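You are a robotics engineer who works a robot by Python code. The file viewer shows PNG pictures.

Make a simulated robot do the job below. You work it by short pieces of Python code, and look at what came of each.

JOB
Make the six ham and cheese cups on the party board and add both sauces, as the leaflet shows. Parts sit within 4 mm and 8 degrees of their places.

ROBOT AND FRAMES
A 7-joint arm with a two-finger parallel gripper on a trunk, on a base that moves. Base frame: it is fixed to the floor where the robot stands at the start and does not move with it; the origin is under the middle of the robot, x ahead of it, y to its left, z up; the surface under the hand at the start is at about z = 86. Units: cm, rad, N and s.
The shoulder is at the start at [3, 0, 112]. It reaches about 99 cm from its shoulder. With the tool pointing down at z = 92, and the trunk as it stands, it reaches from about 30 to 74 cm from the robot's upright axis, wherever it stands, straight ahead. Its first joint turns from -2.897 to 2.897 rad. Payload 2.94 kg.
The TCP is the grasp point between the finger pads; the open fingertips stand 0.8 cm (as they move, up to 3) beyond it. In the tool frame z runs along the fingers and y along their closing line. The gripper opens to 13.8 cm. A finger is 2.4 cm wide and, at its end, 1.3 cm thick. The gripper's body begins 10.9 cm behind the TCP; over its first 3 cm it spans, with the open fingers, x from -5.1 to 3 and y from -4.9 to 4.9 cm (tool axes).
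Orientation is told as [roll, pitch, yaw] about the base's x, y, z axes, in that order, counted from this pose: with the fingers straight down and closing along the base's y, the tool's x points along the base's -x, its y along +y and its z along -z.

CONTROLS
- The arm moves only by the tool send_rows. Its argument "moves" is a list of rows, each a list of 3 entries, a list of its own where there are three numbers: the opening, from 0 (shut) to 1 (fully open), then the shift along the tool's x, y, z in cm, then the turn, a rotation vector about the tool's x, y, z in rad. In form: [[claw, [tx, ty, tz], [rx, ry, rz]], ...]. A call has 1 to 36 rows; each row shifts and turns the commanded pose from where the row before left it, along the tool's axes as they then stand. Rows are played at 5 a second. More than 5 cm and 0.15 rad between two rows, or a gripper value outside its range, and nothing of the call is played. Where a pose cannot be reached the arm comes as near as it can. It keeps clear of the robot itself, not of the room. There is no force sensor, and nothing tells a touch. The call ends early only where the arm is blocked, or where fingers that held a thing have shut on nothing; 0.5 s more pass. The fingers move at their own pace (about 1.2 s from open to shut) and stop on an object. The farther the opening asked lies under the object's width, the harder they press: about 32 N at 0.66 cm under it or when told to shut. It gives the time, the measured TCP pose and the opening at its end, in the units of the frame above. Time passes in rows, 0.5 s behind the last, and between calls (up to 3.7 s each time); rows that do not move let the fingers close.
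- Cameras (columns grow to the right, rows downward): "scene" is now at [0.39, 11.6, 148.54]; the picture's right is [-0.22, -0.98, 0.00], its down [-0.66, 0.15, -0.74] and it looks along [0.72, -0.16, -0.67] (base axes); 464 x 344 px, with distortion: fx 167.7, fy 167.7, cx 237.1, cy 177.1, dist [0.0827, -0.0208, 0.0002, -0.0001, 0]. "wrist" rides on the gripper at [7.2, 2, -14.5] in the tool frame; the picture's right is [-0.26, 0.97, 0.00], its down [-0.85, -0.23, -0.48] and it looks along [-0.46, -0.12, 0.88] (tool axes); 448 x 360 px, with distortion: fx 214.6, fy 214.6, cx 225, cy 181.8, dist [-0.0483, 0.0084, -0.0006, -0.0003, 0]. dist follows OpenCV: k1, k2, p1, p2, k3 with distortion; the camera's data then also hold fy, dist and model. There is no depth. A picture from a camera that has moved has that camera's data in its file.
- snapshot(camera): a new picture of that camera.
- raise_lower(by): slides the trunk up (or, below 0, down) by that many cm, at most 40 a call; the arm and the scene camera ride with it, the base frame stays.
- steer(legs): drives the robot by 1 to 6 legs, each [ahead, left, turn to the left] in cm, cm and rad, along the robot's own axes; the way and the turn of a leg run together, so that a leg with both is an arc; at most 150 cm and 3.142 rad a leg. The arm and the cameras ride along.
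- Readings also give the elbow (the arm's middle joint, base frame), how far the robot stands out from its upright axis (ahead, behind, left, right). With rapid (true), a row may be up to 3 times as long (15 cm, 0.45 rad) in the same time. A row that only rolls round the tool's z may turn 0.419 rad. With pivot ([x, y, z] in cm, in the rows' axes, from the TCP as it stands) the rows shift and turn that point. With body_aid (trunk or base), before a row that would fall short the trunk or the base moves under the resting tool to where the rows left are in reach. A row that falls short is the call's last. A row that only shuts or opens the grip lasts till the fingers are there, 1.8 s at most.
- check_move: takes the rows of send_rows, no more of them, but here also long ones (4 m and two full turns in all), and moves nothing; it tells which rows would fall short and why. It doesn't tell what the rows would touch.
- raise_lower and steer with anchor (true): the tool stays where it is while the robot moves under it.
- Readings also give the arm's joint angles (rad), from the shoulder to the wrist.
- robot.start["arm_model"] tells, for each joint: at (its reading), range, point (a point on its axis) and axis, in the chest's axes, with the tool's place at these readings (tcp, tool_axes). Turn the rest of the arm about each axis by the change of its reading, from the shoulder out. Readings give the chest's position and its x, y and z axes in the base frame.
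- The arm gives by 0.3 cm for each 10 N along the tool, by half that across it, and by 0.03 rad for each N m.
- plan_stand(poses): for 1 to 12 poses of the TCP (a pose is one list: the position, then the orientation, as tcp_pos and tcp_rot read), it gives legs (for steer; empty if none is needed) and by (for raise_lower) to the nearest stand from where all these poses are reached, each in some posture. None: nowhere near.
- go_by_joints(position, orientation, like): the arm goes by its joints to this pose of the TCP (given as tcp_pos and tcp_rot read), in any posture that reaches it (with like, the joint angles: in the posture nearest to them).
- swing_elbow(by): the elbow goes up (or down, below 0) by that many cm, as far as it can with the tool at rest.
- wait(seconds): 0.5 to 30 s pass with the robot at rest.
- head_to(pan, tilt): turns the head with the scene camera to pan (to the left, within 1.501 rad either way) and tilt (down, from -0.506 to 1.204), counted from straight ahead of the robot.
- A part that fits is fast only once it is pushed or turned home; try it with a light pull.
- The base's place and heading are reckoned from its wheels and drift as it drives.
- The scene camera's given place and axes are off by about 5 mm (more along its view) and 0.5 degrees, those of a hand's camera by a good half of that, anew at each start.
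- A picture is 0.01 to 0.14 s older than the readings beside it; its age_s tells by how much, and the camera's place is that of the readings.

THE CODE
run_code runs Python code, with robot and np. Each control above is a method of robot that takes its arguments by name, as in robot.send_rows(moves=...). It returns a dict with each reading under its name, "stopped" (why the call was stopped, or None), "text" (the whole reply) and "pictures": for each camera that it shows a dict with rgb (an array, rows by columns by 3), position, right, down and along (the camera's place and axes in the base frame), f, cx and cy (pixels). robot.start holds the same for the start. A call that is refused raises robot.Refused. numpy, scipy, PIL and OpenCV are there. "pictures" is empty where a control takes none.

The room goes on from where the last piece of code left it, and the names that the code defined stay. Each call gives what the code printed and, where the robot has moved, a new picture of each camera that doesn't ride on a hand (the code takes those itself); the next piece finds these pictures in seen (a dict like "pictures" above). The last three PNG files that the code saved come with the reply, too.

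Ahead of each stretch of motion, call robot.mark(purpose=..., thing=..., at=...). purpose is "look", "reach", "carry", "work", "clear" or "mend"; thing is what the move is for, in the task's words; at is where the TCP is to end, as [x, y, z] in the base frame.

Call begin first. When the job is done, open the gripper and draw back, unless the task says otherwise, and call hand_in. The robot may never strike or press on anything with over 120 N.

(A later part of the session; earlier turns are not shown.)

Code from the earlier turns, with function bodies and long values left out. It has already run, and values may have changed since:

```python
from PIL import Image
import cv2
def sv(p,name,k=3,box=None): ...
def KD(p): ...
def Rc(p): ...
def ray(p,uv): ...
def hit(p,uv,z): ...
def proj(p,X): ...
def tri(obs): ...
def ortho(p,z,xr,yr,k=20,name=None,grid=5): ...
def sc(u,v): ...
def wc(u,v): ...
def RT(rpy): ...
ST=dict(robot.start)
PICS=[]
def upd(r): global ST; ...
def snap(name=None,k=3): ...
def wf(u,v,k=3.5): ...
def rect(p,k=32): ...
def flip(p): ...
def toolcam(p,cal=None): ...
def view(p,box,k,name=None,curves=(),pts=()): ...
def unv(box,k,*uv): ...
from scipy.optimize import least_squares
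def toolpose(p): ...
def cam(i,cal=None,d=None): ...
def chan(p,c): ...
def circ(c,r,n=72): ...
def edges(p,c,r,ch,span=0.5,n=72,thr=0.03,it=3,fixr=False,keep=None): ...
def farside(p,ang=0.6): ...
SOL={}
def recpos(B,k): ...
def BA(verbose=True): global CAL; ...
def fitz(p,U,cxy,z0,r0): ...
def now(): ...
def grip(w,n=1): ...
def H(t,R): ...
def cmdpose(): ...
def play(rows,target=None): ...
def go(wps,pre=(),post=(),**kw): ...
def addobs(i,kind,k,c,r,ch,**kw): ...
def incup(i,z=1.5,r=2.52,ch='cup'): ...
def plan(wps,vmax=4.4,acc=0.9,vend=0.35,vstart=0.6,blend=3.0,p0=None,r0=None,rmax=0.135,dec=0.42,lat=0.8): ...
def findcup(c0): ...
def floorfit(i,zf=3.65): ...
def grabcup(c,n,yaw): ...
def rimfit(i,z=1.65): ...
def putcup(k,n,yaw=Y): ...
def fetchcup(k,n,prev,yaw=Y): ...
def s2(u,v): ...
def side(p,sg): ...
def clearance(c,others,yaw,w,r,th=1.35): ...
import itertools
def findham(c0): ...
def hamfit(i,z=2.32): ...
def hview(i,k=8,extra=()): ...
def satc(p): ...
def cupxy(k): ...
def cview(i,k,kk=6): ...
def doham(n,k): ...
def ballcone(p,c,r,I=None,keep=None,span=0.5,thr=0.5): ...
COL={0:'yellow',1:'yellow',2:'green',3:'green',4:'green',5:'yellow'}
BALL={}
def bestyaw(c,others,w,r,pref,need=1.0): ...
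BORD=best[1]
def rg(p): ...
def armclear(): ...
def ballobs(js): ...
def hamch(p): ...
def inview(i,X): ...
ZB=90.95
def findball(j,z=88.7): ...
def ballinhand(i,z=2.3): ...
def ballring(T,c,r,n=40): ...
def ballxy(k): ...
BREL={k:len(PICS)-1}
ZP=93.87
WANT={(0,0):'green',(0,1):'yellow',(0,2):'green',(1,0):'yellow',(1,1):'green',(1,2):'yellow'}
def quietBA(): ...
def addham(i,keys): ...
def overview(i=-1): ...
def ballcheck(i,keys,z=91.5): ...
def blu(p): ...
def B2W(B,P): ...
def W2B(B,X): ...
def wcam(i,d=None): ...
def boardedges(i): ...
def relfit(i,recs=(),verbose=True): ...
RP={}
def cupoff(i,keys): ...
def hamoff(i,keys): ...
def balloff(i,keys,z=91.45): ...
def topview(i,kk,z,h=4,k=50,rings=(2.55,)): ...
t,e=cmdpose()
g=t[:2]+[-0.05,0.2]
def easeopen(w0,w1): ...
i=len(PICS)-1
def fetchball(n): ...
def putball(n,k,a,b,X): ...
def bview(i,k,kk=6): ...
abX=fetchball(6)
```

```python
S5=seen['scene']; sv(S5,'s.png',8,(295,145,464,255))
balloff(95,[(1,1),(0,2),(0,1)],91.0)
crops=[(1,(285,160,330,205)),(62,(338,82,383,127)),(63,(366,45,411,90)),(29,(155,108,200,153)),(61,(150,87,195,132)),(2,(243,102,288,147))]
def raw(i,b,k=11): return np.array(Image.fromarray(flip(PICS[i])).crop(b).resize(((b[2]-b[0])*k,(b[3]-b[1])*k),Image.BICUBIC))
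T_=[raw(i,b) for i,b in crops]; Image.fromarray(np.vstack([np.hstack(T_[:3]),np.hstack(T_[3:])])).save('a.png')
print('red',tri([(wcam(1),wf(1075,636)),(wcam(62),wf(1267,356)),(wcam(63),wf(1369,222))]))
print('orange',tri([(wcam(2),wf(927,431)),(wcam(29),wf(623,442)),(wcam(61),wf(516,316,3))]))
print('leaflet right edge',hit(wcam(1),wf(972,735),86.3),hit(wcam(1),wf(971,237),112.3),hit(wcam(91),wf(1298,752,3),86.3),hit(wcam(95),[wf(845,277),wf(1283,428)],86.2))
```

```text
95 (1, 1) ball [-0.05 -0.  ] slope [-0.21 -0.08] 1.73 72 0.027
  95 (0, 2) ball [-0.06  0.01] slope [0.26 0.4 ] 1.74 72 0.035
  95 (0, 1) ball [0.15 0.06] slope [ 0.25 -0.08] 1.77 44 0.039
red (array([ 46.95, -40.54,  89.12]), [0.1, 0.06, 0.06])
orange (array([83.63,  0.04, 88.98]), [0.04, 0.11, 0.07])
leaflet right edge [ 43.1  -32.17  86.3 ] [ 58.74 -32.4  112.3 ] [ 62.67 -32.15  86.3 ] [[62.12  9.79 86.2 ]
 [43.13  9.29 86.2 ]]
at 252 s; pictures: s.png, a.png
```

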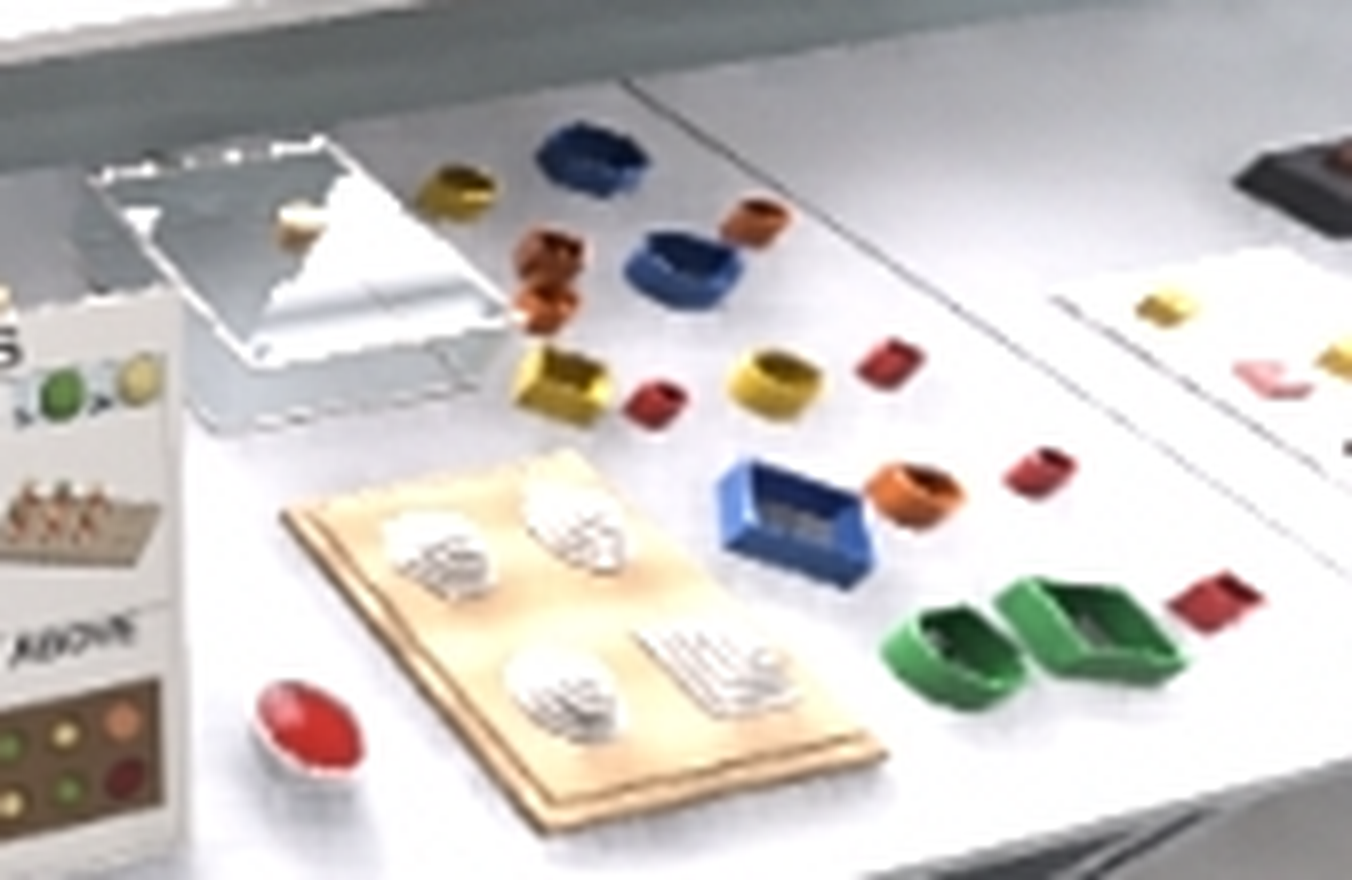

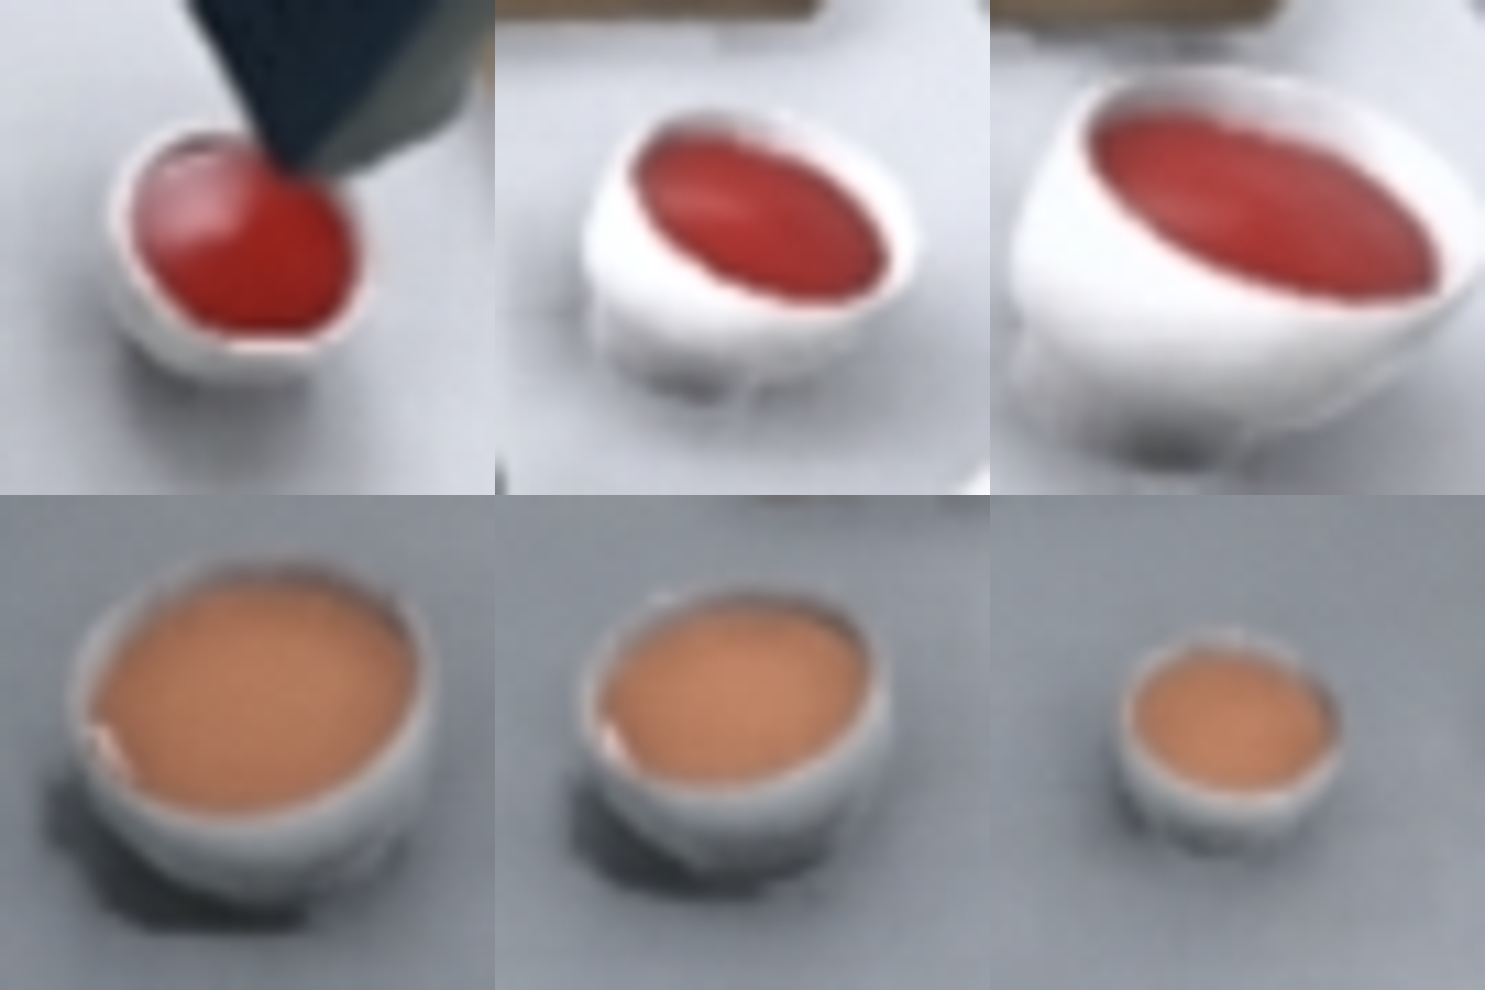

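```python
def handpts(w,pot=False):
    P=[]
    for sy in(-1,1):
        for sx in(-1,1):
            for a,b in [((1.2,w/2+1.4,3),(1.6,w/2+2.1,-0.5)),((1.6,w/2+2.1,-0.5),(1.9,w/2+2.5,-4)),((1.9,w/2+2.5,-4),(1.9,4.9,-10.9))]:
                P+=list(np.linspace(a,b,5)*[sx,sy,1])
    for z in np.linspace(-10.9,-19,5):
        for x in np.linspace(-5.1,3,4):
            for y in np.linspace(-5.3,5.3,5): P.append([x,y,z])
    for d in itertools.product((-2,2),repeat=3): P.append(np.array([7.8,2.2,-15.5])+d)
    for z in np.linspace(-19,-33,5):
        for a in np.linspace(0,6.28,16): P.append([6.5*np.cos(a),6.5*np.sin(a),z])
    if pot:
        for a in np.linspace(0,6.28,16): P.append([2.9*np.cos(a),2.9*np.sin(a),4.8])
    return np.array(P)
def leafdist(X):
    a=np.array([42.9,86.2]);b=np.array([58.4,112.4]);d=b-a; u=np.clip((X[:,[0,2]]-a)@d/(d@d),0,1); Q=a+u[:,None]*d
    return np.sqrt(((X[:,[0,2]]-Q)**2).sum(1)+(X[:,1]-np.clip(X[:,1],-32.4,10))**2).min()
def pathclear(wps,pot=False,**kw):
    p0,r0=cmdpose(); rows=plan(wps,p0=p0,r0=r0,**kw); d=[leafdist(q[:3]+handpts(q[6]*13.8,pot)@RT(q[3:6]).T) for q in plan.q]
    print(len(rows),np.round(d,1).tolist(),robot.check_move(moves=rows)['text'] if len(rows)<=36 else ''); return min(d)
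for y in (-1.6,-1.3,-1.1,-0.8,-0.5,0,0.5,0.8): print(y,[round(leafdist(np.array([46.95,-40.6,z])+handpts(7.6)@RT([0,0,y]).T),1) for z in (90.8,94,98,102,108)])
t=cmdpose()[0]; yaw=[0,0,-0.8]
wp=[([t[0],t[1],99],None,None),([48,25,117],None,7.0),([45.8,-42,117],None,7.6),([46.9,-40.8,94],yaw,7.6)]; kw=dict(blend=[2,9,8],vmax=4.8)
print(pathclear(wp,**kw))
```

```text
-1.6 [np.float64(1.9), np.float64(3.5), np.float64(5.5), np.float64(6.6), np.float64(7.3)]
-1.3 [np.float64(3.9), np.float64(4.5), np.float64(4.7), np.float64(5.0), np.float64(6.0)]
-1.1 [np.float64(3.5), np.float64(3.8), np.float64(3.7), np.float64(4.2), np.float64(5.4)]
-0.8 [np.float64(2.8), np.float64(2.5), np.float64(2.9), np.float64(3.6), np.float64(5.2)]
-0.5 [np.float64(1.8), np.float64(2.1), np.float64(2.7), np.float64(3.5), np.float64(5.2)]
0 [np.float64(2.0), np.float64(2.1), np.float64(2.7), np.float64(3.6), np.float64(5.9)]
0.5 [np.float64(2.3), np.float64(2.9), np.float64(3.8), np.float64(5.3), np.float64(7.9)]
0.8 [np.float64(3.4), np.float64(4.0), np.float64(5.1), np.float64(6.7), np.float64(9.3)]
36 [12.7, 12.8, 12.8, 12.9, 12.9, 13.4, 14.3, 14.3, 14.1, 13.7, 13.1, 11.2, 8.3, 6.5, 6.6, 6.7, 6.8, 6.9, 7.1, 7.2, 7.3, 7.4, 7.5, 7.5, 7.7, 8.0, 8.2, 7.8, 6.7, 5.4, 4.5, 3.8, 3.4, 3.0, 2.8, 2.7, 2.7] every row is in reach
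2.6542103546133347
at 252 s; pictures: scene
```

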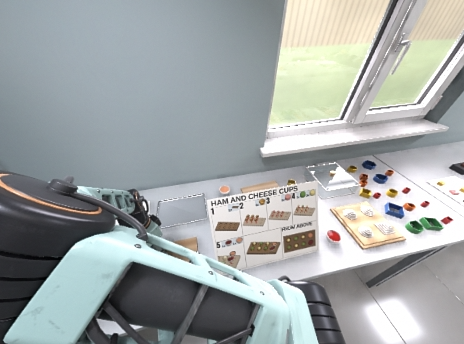

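```python
yaw=[0,0,-1.1]
wp=[([t[0],t[1],99],None,None),([53,25,120.5],None,7.0),([49,-41,120.5],yaw,7.6),([46.8,-41.2,108],yaw,7.6)]; kw=dict(blend=[2,9,8],vmax=4.6)
assert pathclear(wp,**kw)>4.5
robot.mark(purpose='reach',thing='red sauce',at=[46.95,-40.6,90.8])
go(wp,**kw); armclear(); sv(flip(PICS[-1]),'w.png',3.5)
```

```text
33 [12.7, 12.8, 12.8, 12.9, 12.8, 13.1, 13.8, 13.6, 13.1, 12.4, 11.6, 10.7, 8.8, 6.0, 5.5, 5.5, 5.6, 5.7, 5.8, 5.9, 6.0, 6.1, 6.2, 6.3, 6.4, 7.0, 7.1, 7.3, 7.2, 6.8, 6.5, 6.2, 6.1, 6.0] every row is in reach
t 258.9 tcp [46.9, -41.05, 107.89] [-0.004, -0.002, -1.097] w 7.55 stopped None
pic 96
  rows 33 err [-0.05, 0.11, -0.08] rot [-0.005, -0.002, -1.096]
  elbow [ 13.21 -32.34 140.44] arm axis to leaflet top 26.7 q [-1.171, -0.963, -1.614, 1.873, -0.998, 1.367, 0.92]
at 259 s; pictures: scene, w.png
```

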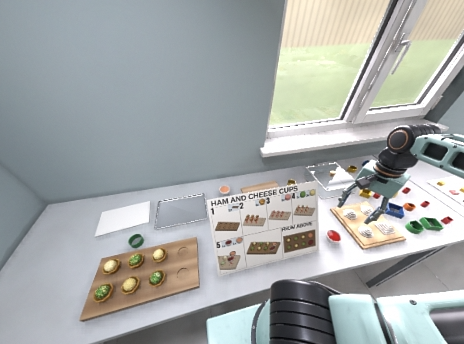

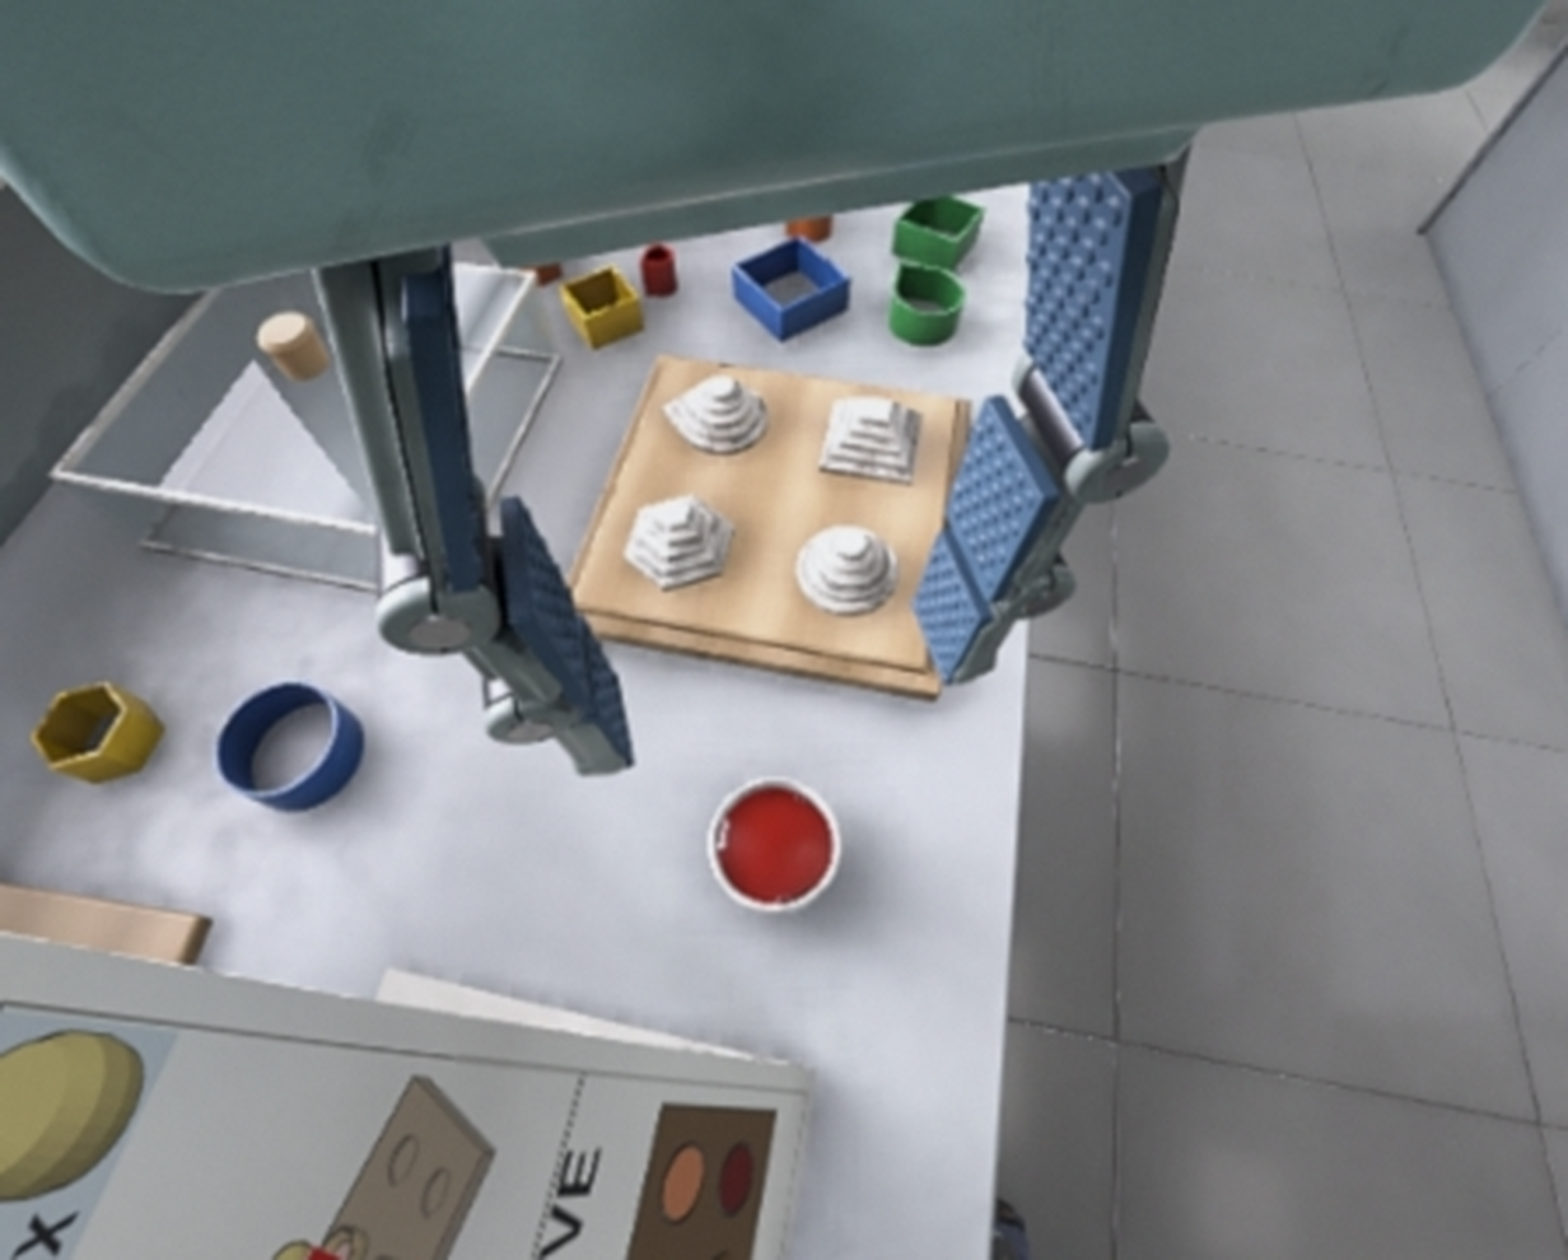

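```python
def saucech(p):
    a=cv2.GaussianBlur(p['rgb'].astype(float),(0,0),0.4); return -(a[...,0]-a[...,2])/60
p=cam(96); c,r,U,e=edges(p,[46.95,-40.6,89.0],2.45,saucech(p),thr=0.5); print(c,r,e)
print(hit(p,[wf(812,1070),wf(388,967)],86.3))
Uo=np.array([wf(*u) for u in [(707,843),(775,777),(842,843),(775,912),(727,795),(823,796),(728,892),(823,891)]]); E=hit(p,Uo,89.2); print(least_squares(lambda x:np.hypot(*(E[:,:2]-x[:2]).T)-x[2],[47,-40,2.8]).x)
wp=[([c[0],c[1],94],yaw,7.4)]; assert pathclear(wp)>3
go(wp); armclear()
p=cam(-1); c1,r,U,e=edges(p,[c[0],c[1],89.0],2.45,saucech(p),thr=0.5); print(c1,r,e)
view(PICS[-1],(160,140,290,260),9,'a.png',curves=[U]); sv(flip(PICS[-1]),'w.png',3)
```

```text
[ 46.83 -40.56  89.  ] 2.441375968908446 0.04126226539326195
[[ 43.49 -32.34  86.3 ]
 [ 62.51 -32.2   86.3 ]]
[ 46.83 -40.62   2.9 ]
9 [6.0, 5.8, 5.3, 4.7, 4.3, 3.9, 3.8, 3.8, 3.8, 3.8] every row is in reach
t 261.2 tcp [47.0, -40.58, 93.95] [-0.004, -0.001, -1.097] w 7.61 stopped None
pic 97
  rows 9 err [0.13, 0.04, -0.04] rot [-0.004, -0.001, -1.096]
  elbow [ 14.76 -35.55 134.8 ] arm axis to leaflet top 16.2 q [-1.267, -1.114, -1.874, 1.977, -1.237, 1.138, 1.051]
[ 46.92 -40.58  89.  ] 2.4525620688168903 0.05918305393282971
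at 261 s; pictures: scene, a.png, w.png
```

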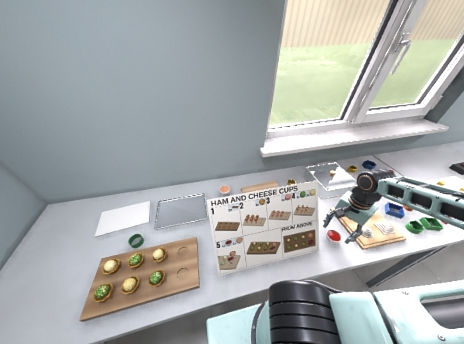

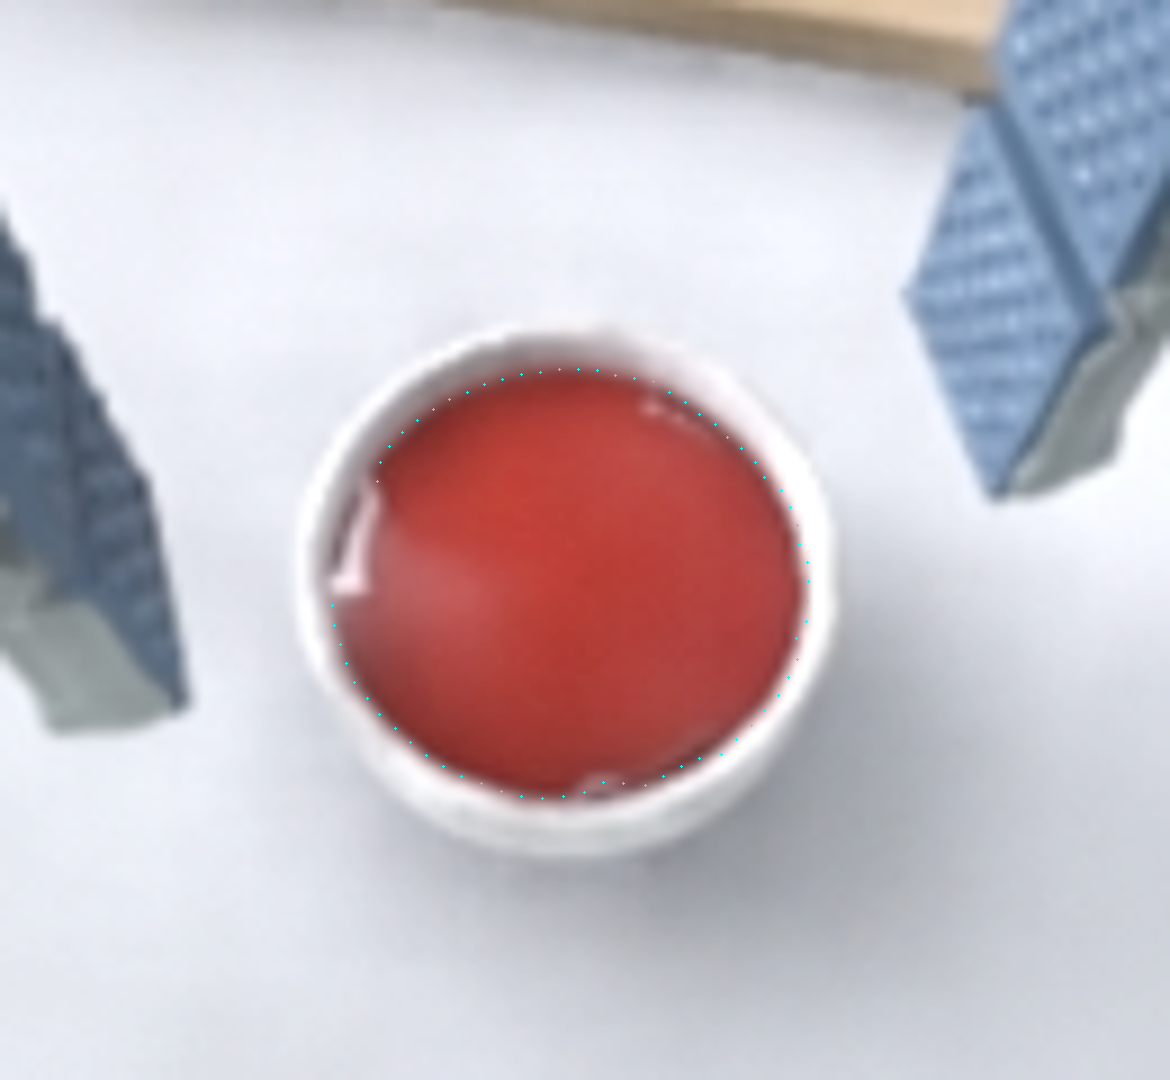

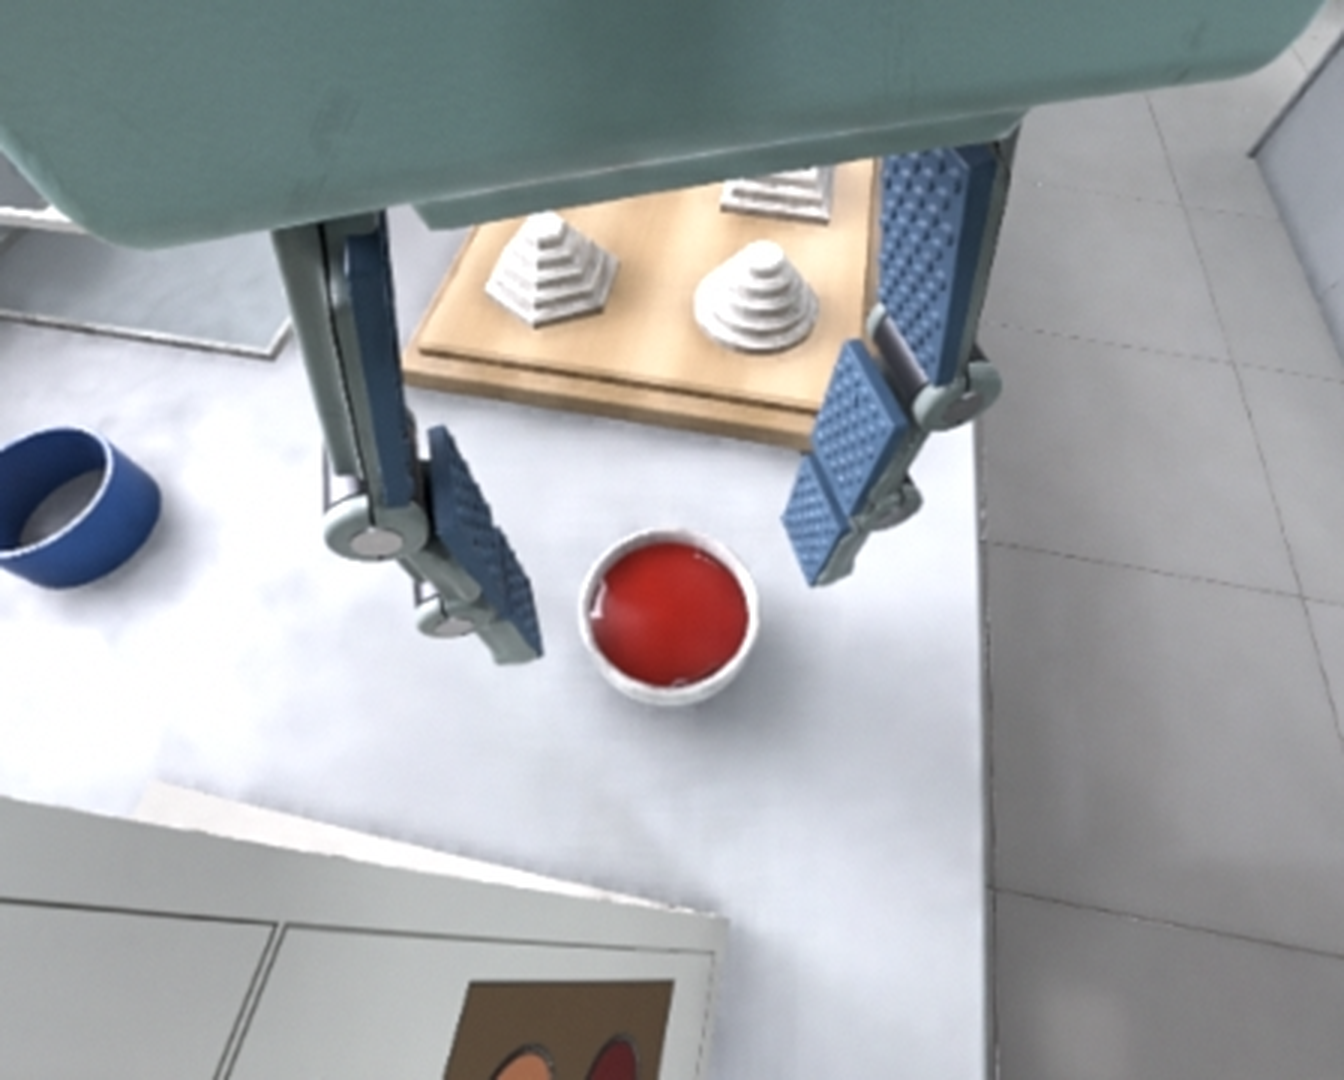

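```python
b9=(160,140,290,260)
U97=np.array([unv(b9,9,*a) for a in [(570,319),(308,555),(827,555),(560,812),(385,388),(752,392),(385,742),(748,730)]])
U96=np.array([wf(*u) for u in [(711,843),(775,780),(838,843),(775,908)]])
o=least_squares(lambda x:np.r_[np.hypot(*(hit(cam(97),U97,x[3])[:,:2]-x[:2]).T)-x[2],np.hypot(*(hit(cam(96),U96,x[3])[:,:2]-x[:2]).T)-x[2],(x[3]-89.35)*0.3],[47,-40.6,2.7,89.35]); print(o.x,o.fun)
c=o.x[:2]; ZS=90.7
wp=[([c[0],c[1],ZS],yaw,None)]; assert pathclear(wp)>3
go(wp,post=grip(5.2)); armclear()
def potinhand(i,z=1.7):
    T=toolcam(PICS[i]); c,r,U,e=edges(T,[0,0,z],2.42,saucech(T),thr=0.3); print('  sauce in hand',c,round(r,3),len(U),round(e,3)); return c,U
X,U0=potinhand(len(PICS)-1)
view(PICS[-1],(160,130,290,250),9,'a.png',curves=[U0,proj(toolcam(PICS[-1]),circ([0,0,1.35],2.7,48))])
```

```text
[ 46.93 -40.57   2.69  89.66] [ 0.05  0.01 -0.05  0.01  0.06 -0.    0.02 -0.12 -0.09 -0.08  0.11  0.08  0.09]
4 [3.8, 3.9, 3.8, 3.5, 3.4] every row is in reach
t 263.3 tcp [46.93, -40.56, 90.64] [-0.004, -0.001, -1.097] w 5.59 stopped None
pic 98
  rows 5 err [-0.11, 0.04, -0.0] rot [-0.004, -0.002, -1.097]
  elbow [ 15.65 -36.51 133.4 ] arm axis to leaflet top 14.7 q [-1.295, -1.155, -1.941, 1.977, -1.3, 1.091, 1.079]
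  sauce in hand [-0.06  0.03  1.7 ] 2.448 63 0.045
at 263 s; pictures: scene, a.png
```

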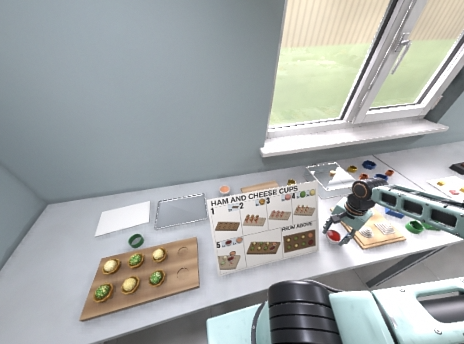

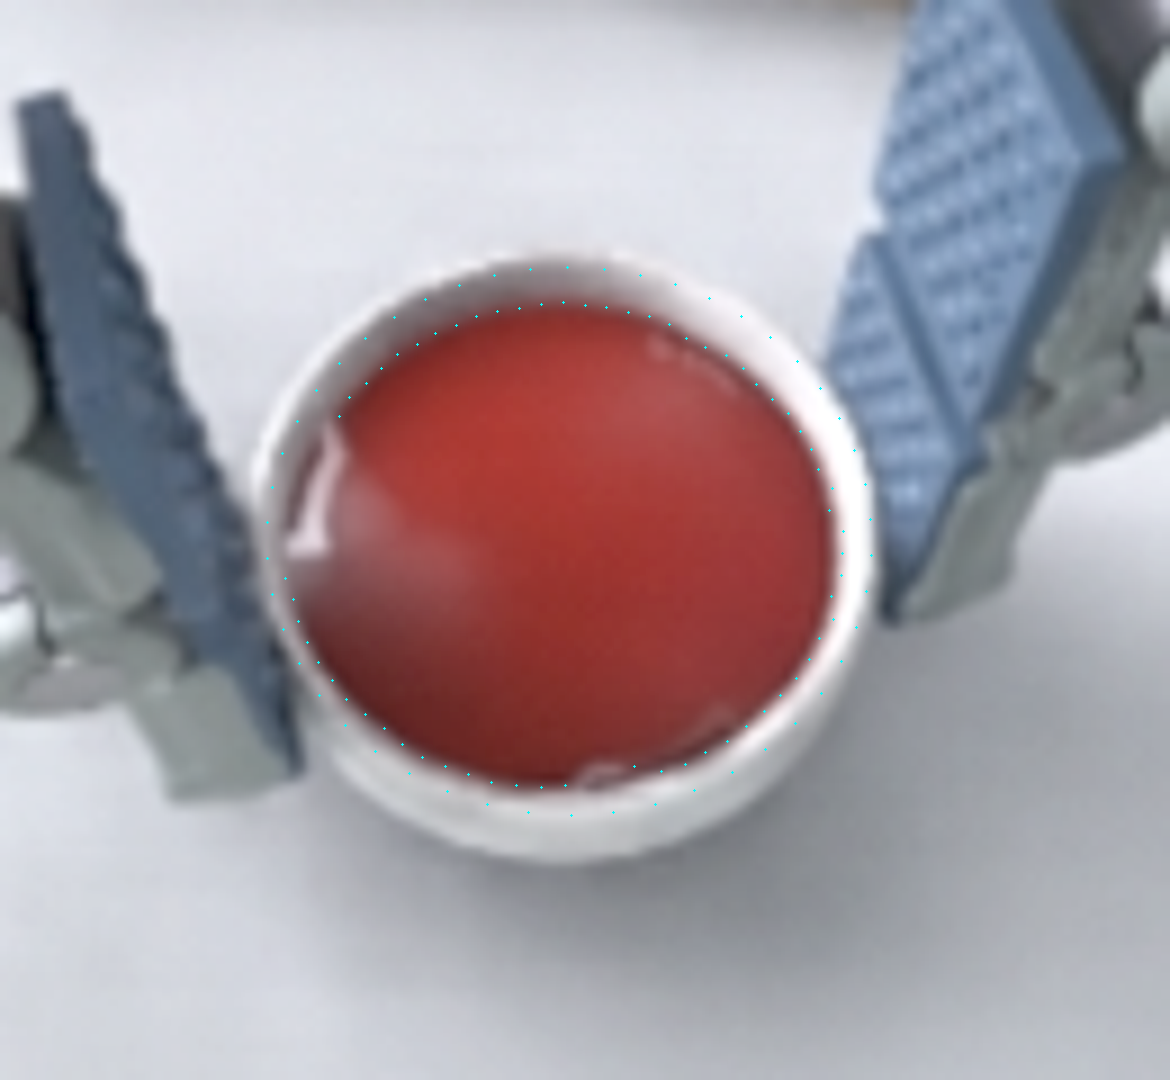

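```python
t=cmdpose()[0]; g=recpos(SOL['B'],(0,3))
wp=[([t[0],t[1]-0.4,104],None,None),([48.5,-41.5,121.5],None,None),([51,23.5,121.5],None,None),([g[0],g[1]+0.3,108],yaw,None)]; kw=dict(blend=[4,8,8],vmax=4.5,acc=0.7)
assert pathclear(wp,pot=True,**kw)>3
robot.mark(purpose='carry',thing='red sauce',at=[g[0],g[1],92.38])
go(wp,**kw); armclear(); X,U=potinhand(len(PICS)-1)
view(PICS[-1],(0,0,448,360),3.5,'w.png',curves=[U0])
```

```text
36 [3.4, 3.7, 4.2, 4.3, 4.6, 5.2, 6.1, 7.0, 7.9, 8.7, 9.1, 9.1, 9.0, 8.3, 7.9, 7.8, 7.6, 7.5, 7.4, 7.2, 7.1, 7.0, 6.8, 6.7, 6.6, 7.2, 8.5, 9.8, 11.0, 11.7, 12.1, 11.9, 11.5, 11.2, 10.9, 10.8, 10.7] every row is in reach
t 271.0 tcp [46.27, 22.21, 107.97] [-0.004, -0.002, -1.097] w 5.59 stopped None
pic 99
  rows 36 err [0.01, -0.04, -0.02] rot [-0.004, -0.002, -1.096]
  elbow [ 25.1    2.97 155.3 ] arm axis to leaflet top 28.6 q [-1.361, 0.113, -0.576, 2.187, 0.08, 0.866, 1.826]
  sauce in hand [-0.06  0.03  1.7 ] 2.464 69 0.038
at 271 s; pictures: scene, w.png
```

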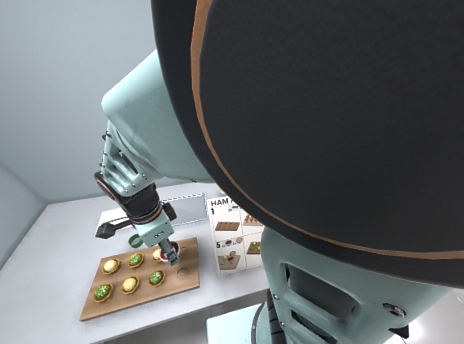

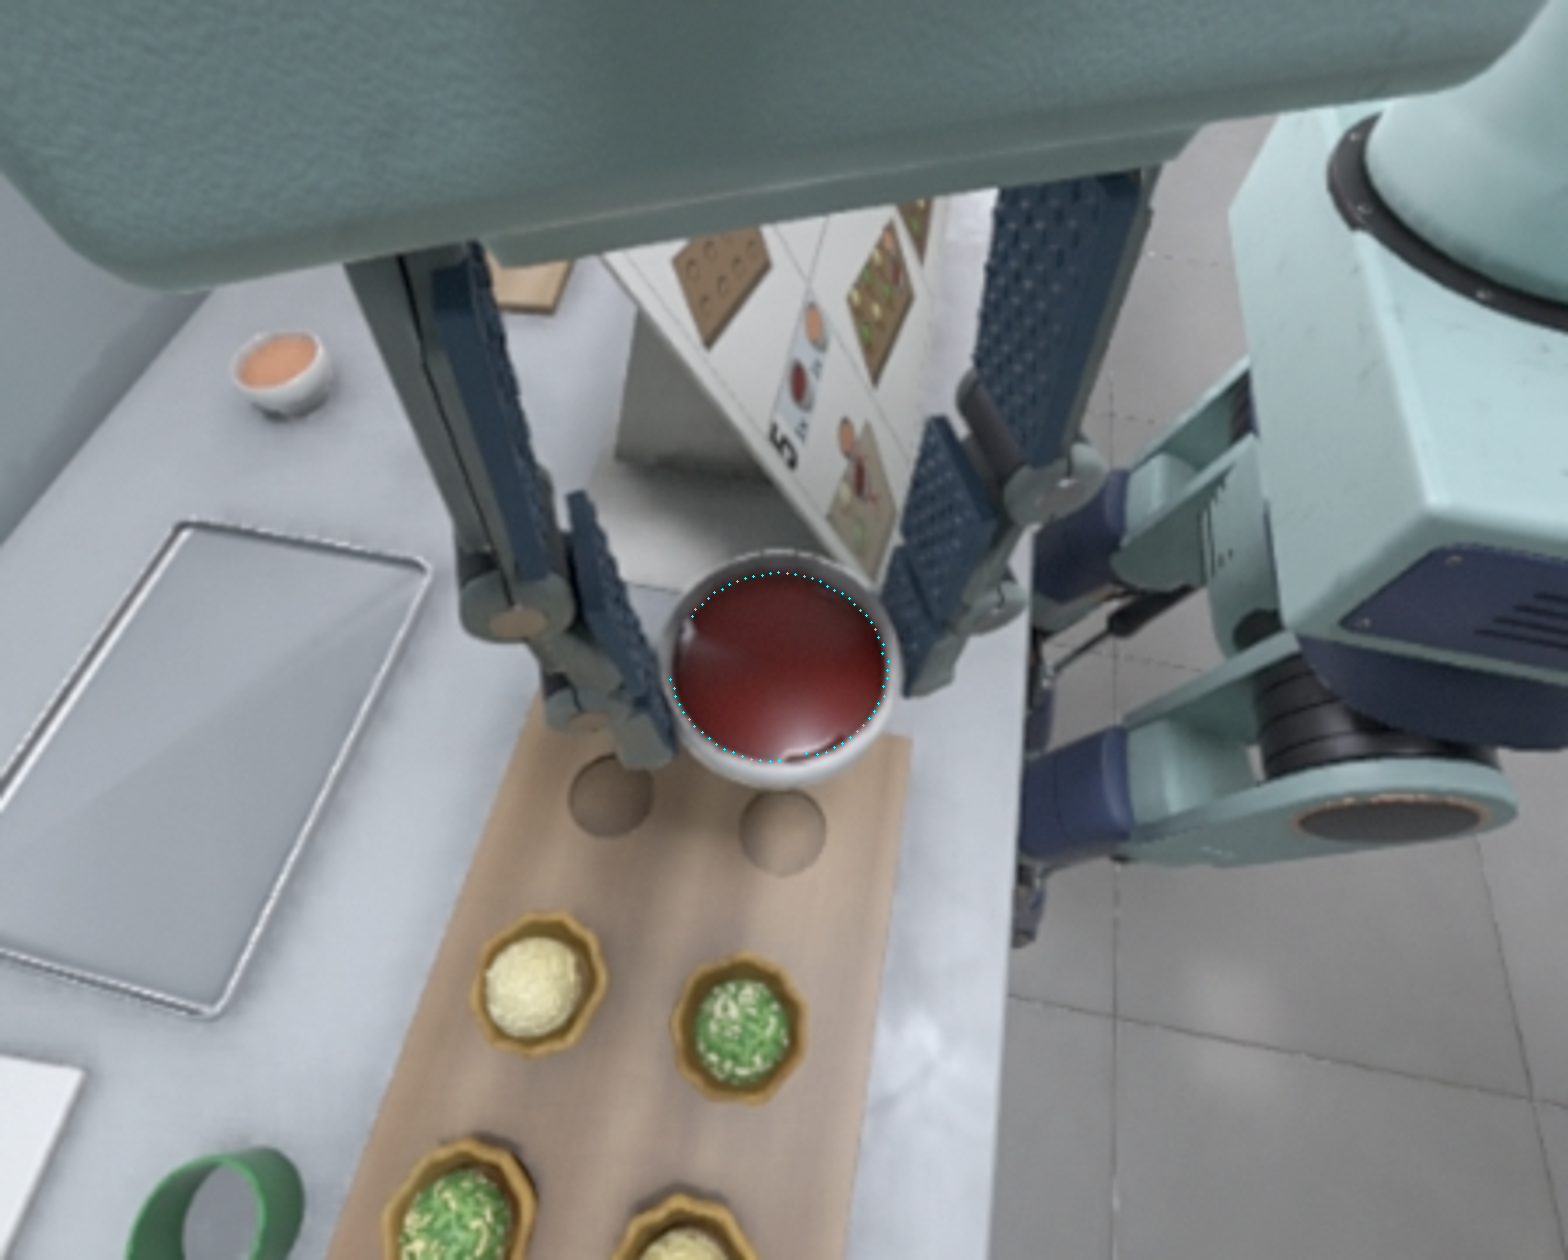

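```python
addobs(99,'rec',(0,3),recpos(SOL['B'],(0,3)),1.97,'lum'); print(recpos(SOL['B'],(0,3))); addobs(95,'rec',(0,3),recpos(SOL['B'],(0,3)),1.97,'lum'); quietBA()
k=(0,3); g=recpos(SOL['B'],k); yaw=[0,0,-0.85]
wp=[([g[0],g[1],93.6],yaw,None)]; assert pathclear(wp,pot=True)>3
go(wp); armclear(); i=len(PICS)-1; potinhand(i); RP[i]=relfit(i); print('tcp off',RP[i]['t']-g, 'cmd',cmdpose()[0]-g)
view(PICS[i],(100,60,400,330),5,'a.png',curves=[U0]+[proj(RP[i],circ(recpos(SOL['B'],kk),1.97,48)) for kk in [(0,3),(1,3)]])
```

```text
99 rec (0, 3) [46.17 21.87 88.3 ] 1.977 72 0.043
[46.24 21.88 88.3 ]
95 rec (0, 3) [46.32 21.91 88.3 ] 1.956 71 0.033
board [50.152, 33.928, 0.007, 88.3, 8.005, 1.963] stand [-0.097, 0.574, 0.016, -0.0]
9 [10.7, 10.5, 10.0, 9.6, 9.3, 9.1, 8.9, 8.6, 8.4, 8.2] every row is in reach
t 273.2 tcp [46.23, 21.9, 93.39] [-0.003, -0.004, -0.849] w 5.59 stopped None
pic 100
  rows 9 err [0.0, -0.01, -0.17] rot [-0.004, -0.002, -0.849]
  elbow [ 30.36  13.45 150.95] arm axis to leaflet top 18.9 q [-1.18, 0.459, -0.412, 2.297, 0.407, 0.454, 1.283]
  sauce in hand [-0.06  0.03  1.7 ] 2.466 71 0.05
100 d [0.135, -0.058, -0.064, -0.001, 0.0, 0.0] [(0, -1, 31, 0.009), (0, 1, 33, 0.013), (1, -1, 17, -0.007)]
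tcp off [ 0.14 -0.07  5.06] cmd [0.   0.   5.28]
at 273 s; pictures: scene, a.png
```

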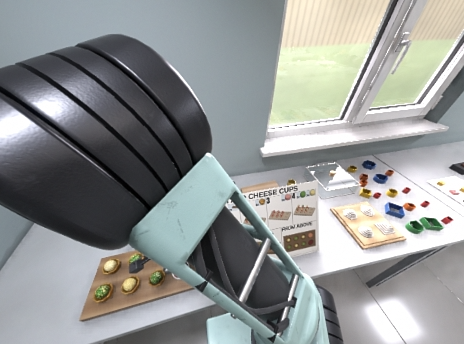

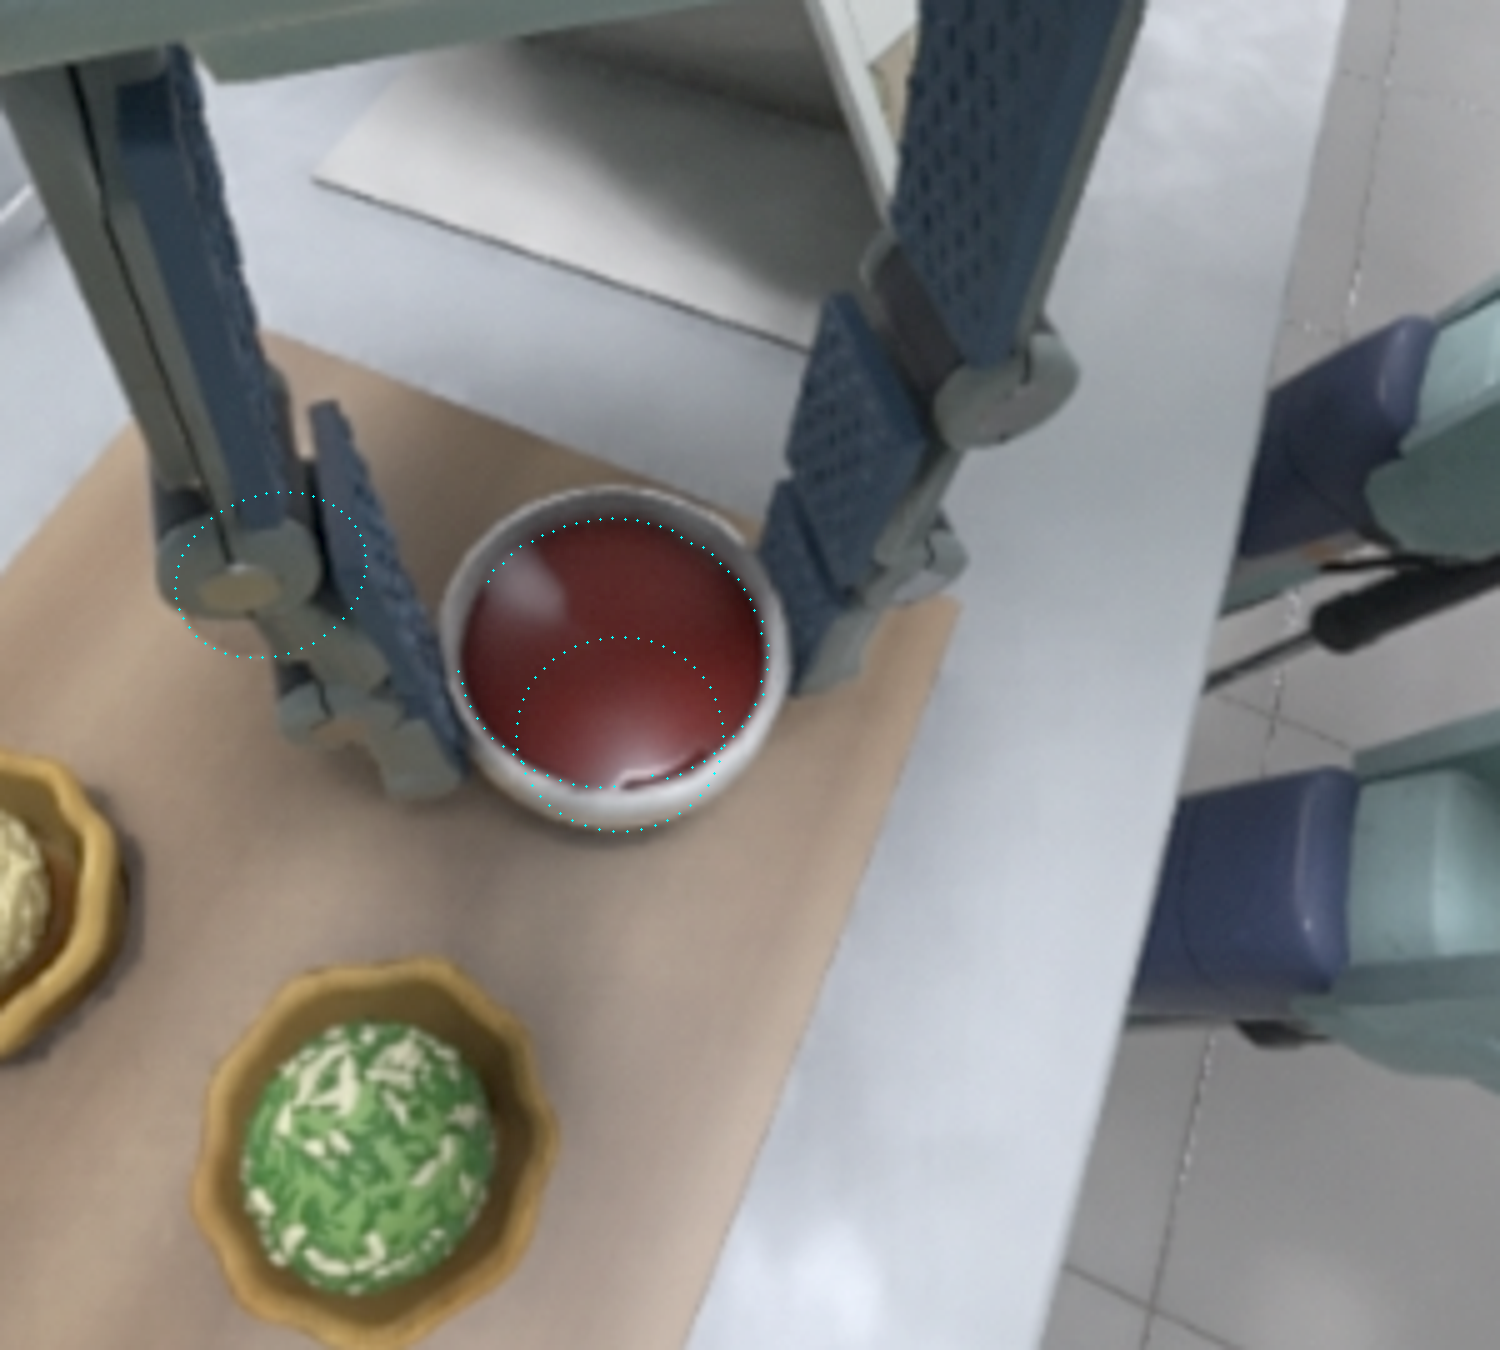

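```python
def potrim(p,c,r=2.8,I=None,keep=None):
    a=cv2.GaussianBlur(p['rgb'].astype(float),(0,0),0.4); I=(a[...,0]-a[...,2])/(a[...,0]+a[...,2]+6)*10 if I is None else I
    return edges(p,c,r,I,thr=0.4,span=0.3,keep=keep,it=2)
T=toolcam(PICS[100]); Ur=np.array([unv((100,60,400,330),5,*a) for a in [(615,489),(610,797),(445,630),(785,630)]])
o=least_squares(lambda x:np.hypot(*(hit(T,Ur,x[2])[:,:2]-x[:2]).T)-2.7,[0,0,1.2]); print('rim in hand',o.x,o.fun)
gg=g[:2]+[-0.11,0.07]
go([([gg[0],gg[1],92.38],yaw,None)],vstart=0.4,vend=0.2,acc=0.5,dec=0.25)
i=len(PICS)-1; potinhand(i); RP[i]=relfit(i); print('tcp off',RP[i]['t']-g)
view(PICS[i],(160,130,290,250),7,'a.png',curves=[U0,proj(RP[i],circ([g[0],g[1],91.15],2.7,48))])
```

```text
rim in hand [0.01 0.02 1.04] [ 0.  0. -0. -0.]
t 274.0 tcp [46.14, 22.05, 92.46] [-0.004, -0.003, -0.854] w 5.59 stopped None
pic 101
  rows 3 err [-0.03, 0.04, 0.09] rot [-0.003, -0.001, -0.853]
  sauce in hand [-0.07  0.03  1.7 ] 2.466 71 0.046
101 d [0.142, -0.126, -0.064, -0.001, 0.0, 0.0] [(0, -1, 30, 0.005), (0, 1, 30, 0.008), (1, -1, 25, -0.003)]
tcp off [ 0.   -0.02  4.1 ]
at 274 s; pictures: scene, a.png
```

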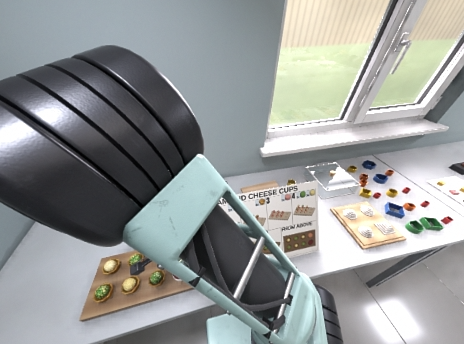

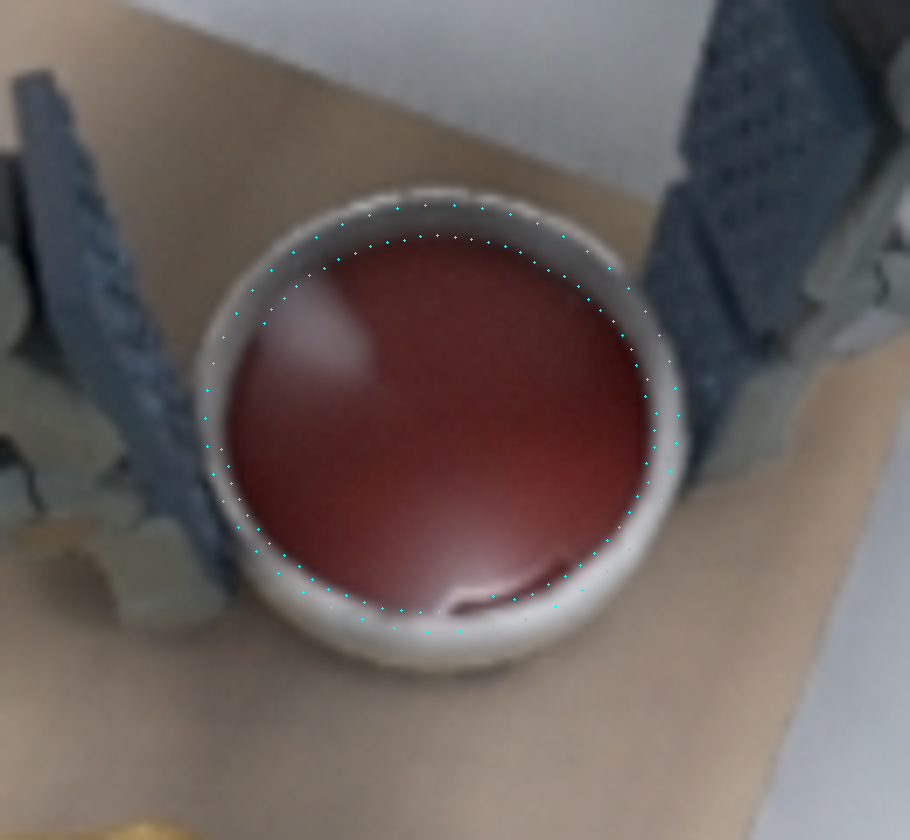

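```python
t=cmdpose()[0]
robot.mark(purpose='clear',thing='red sauce',at=t.tolist())
play(easeopen(5.6,7.4)); i=len(PICS)-1; X,_=potinhand(i); RP[i]=relfit(i); print('tcp off',RP[i]['t']-g)
view(PICS[i],(160,130,290,250),6,'a.png',curves=[U0])
assert np.linalg.norm(X[:2]-[-0.06,0.03])<0.2
p=cam(99); co,r,U,e=edges(p,[83.6,0.05,89.0],2.45,saucech(p),thr=0.3); print(co,r,e)
c=np.array([83.6,0.05]); yaw=[0,0,-0.85]
wp=[([t[0],t[1],98.5],None,None),([74,24,98.5],yaw,7.6),([c[0],c[1],97.5],yaw,7.6),([c[0],c[1],93.8],yaw,7.6)]; kw=dict(blend=[2.2,11,2.4])
assert pathclear(wp,**kw)>4
robot.mark(purpose='reach',thing='orange sauce',at=[c[0],c[1],ZS])
go(wp,**kw); armclear()
p=cam(-1); c1,r,U,e=edges(p,[c[0],c[1],89.0],2.45,saucech(p),thr=0.3); print(c1,r,len(U),e)
view(PICS[-1],(160,140,290,260),7,'b.png',curves=[U])
```

```text
t 275.2 tcp [46.15, 22.07, 92.35] [-0.004, -0.003, -0.854] w 7.44 stopped None
pic 102
  sauce in hand [-0.16  0.01  1.7 ] 2.487 70 0.053
102 d [0.078, -0.133, -0.107, -0.001, 0.0, -0.0] [(0, -1, 26, 0.001), (0, 1, 23, 0.006), (1, -1, 28, 0.006)]
tcp off [-0.02 -0.02  3.96]
[83.74 -0.04 89.  ] 2.2574198946056914 0.08884573448225822
25 [7.7, 7.9, 8.2, 8.5, 8.6, 8.4, 8.0, 6.7, 5.5, 5.8, 7.9, 10.4, 11.9, 12.9, 13.3, 13.7, 14.5, 15.7, 16.7, 17.3, 17.9, 18.5, 18.8, 18.8, 18.7, 18.7] every row is in reach
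t 280.5 tcp [83.69, 0.04, 93.73] [-0.001, -0.001, -0.851] w 7.73 stopped None
pic 103
  rows 25 err [0.06, 0.01, -0.07] rot [0.0, 0.0, -0.851]
  elbow [ 52.72   4.23 137.29] arm axis to leaflet top 19.5 q [-0.295, 0.99, -0.417, 1.229, 0.414, 1.004, 0.672]
[83.6   0.15 89.  ] 2.5020165316565945 72 0.028930376981761787
at 281 s; pictures: scene, a.png, b.png
```

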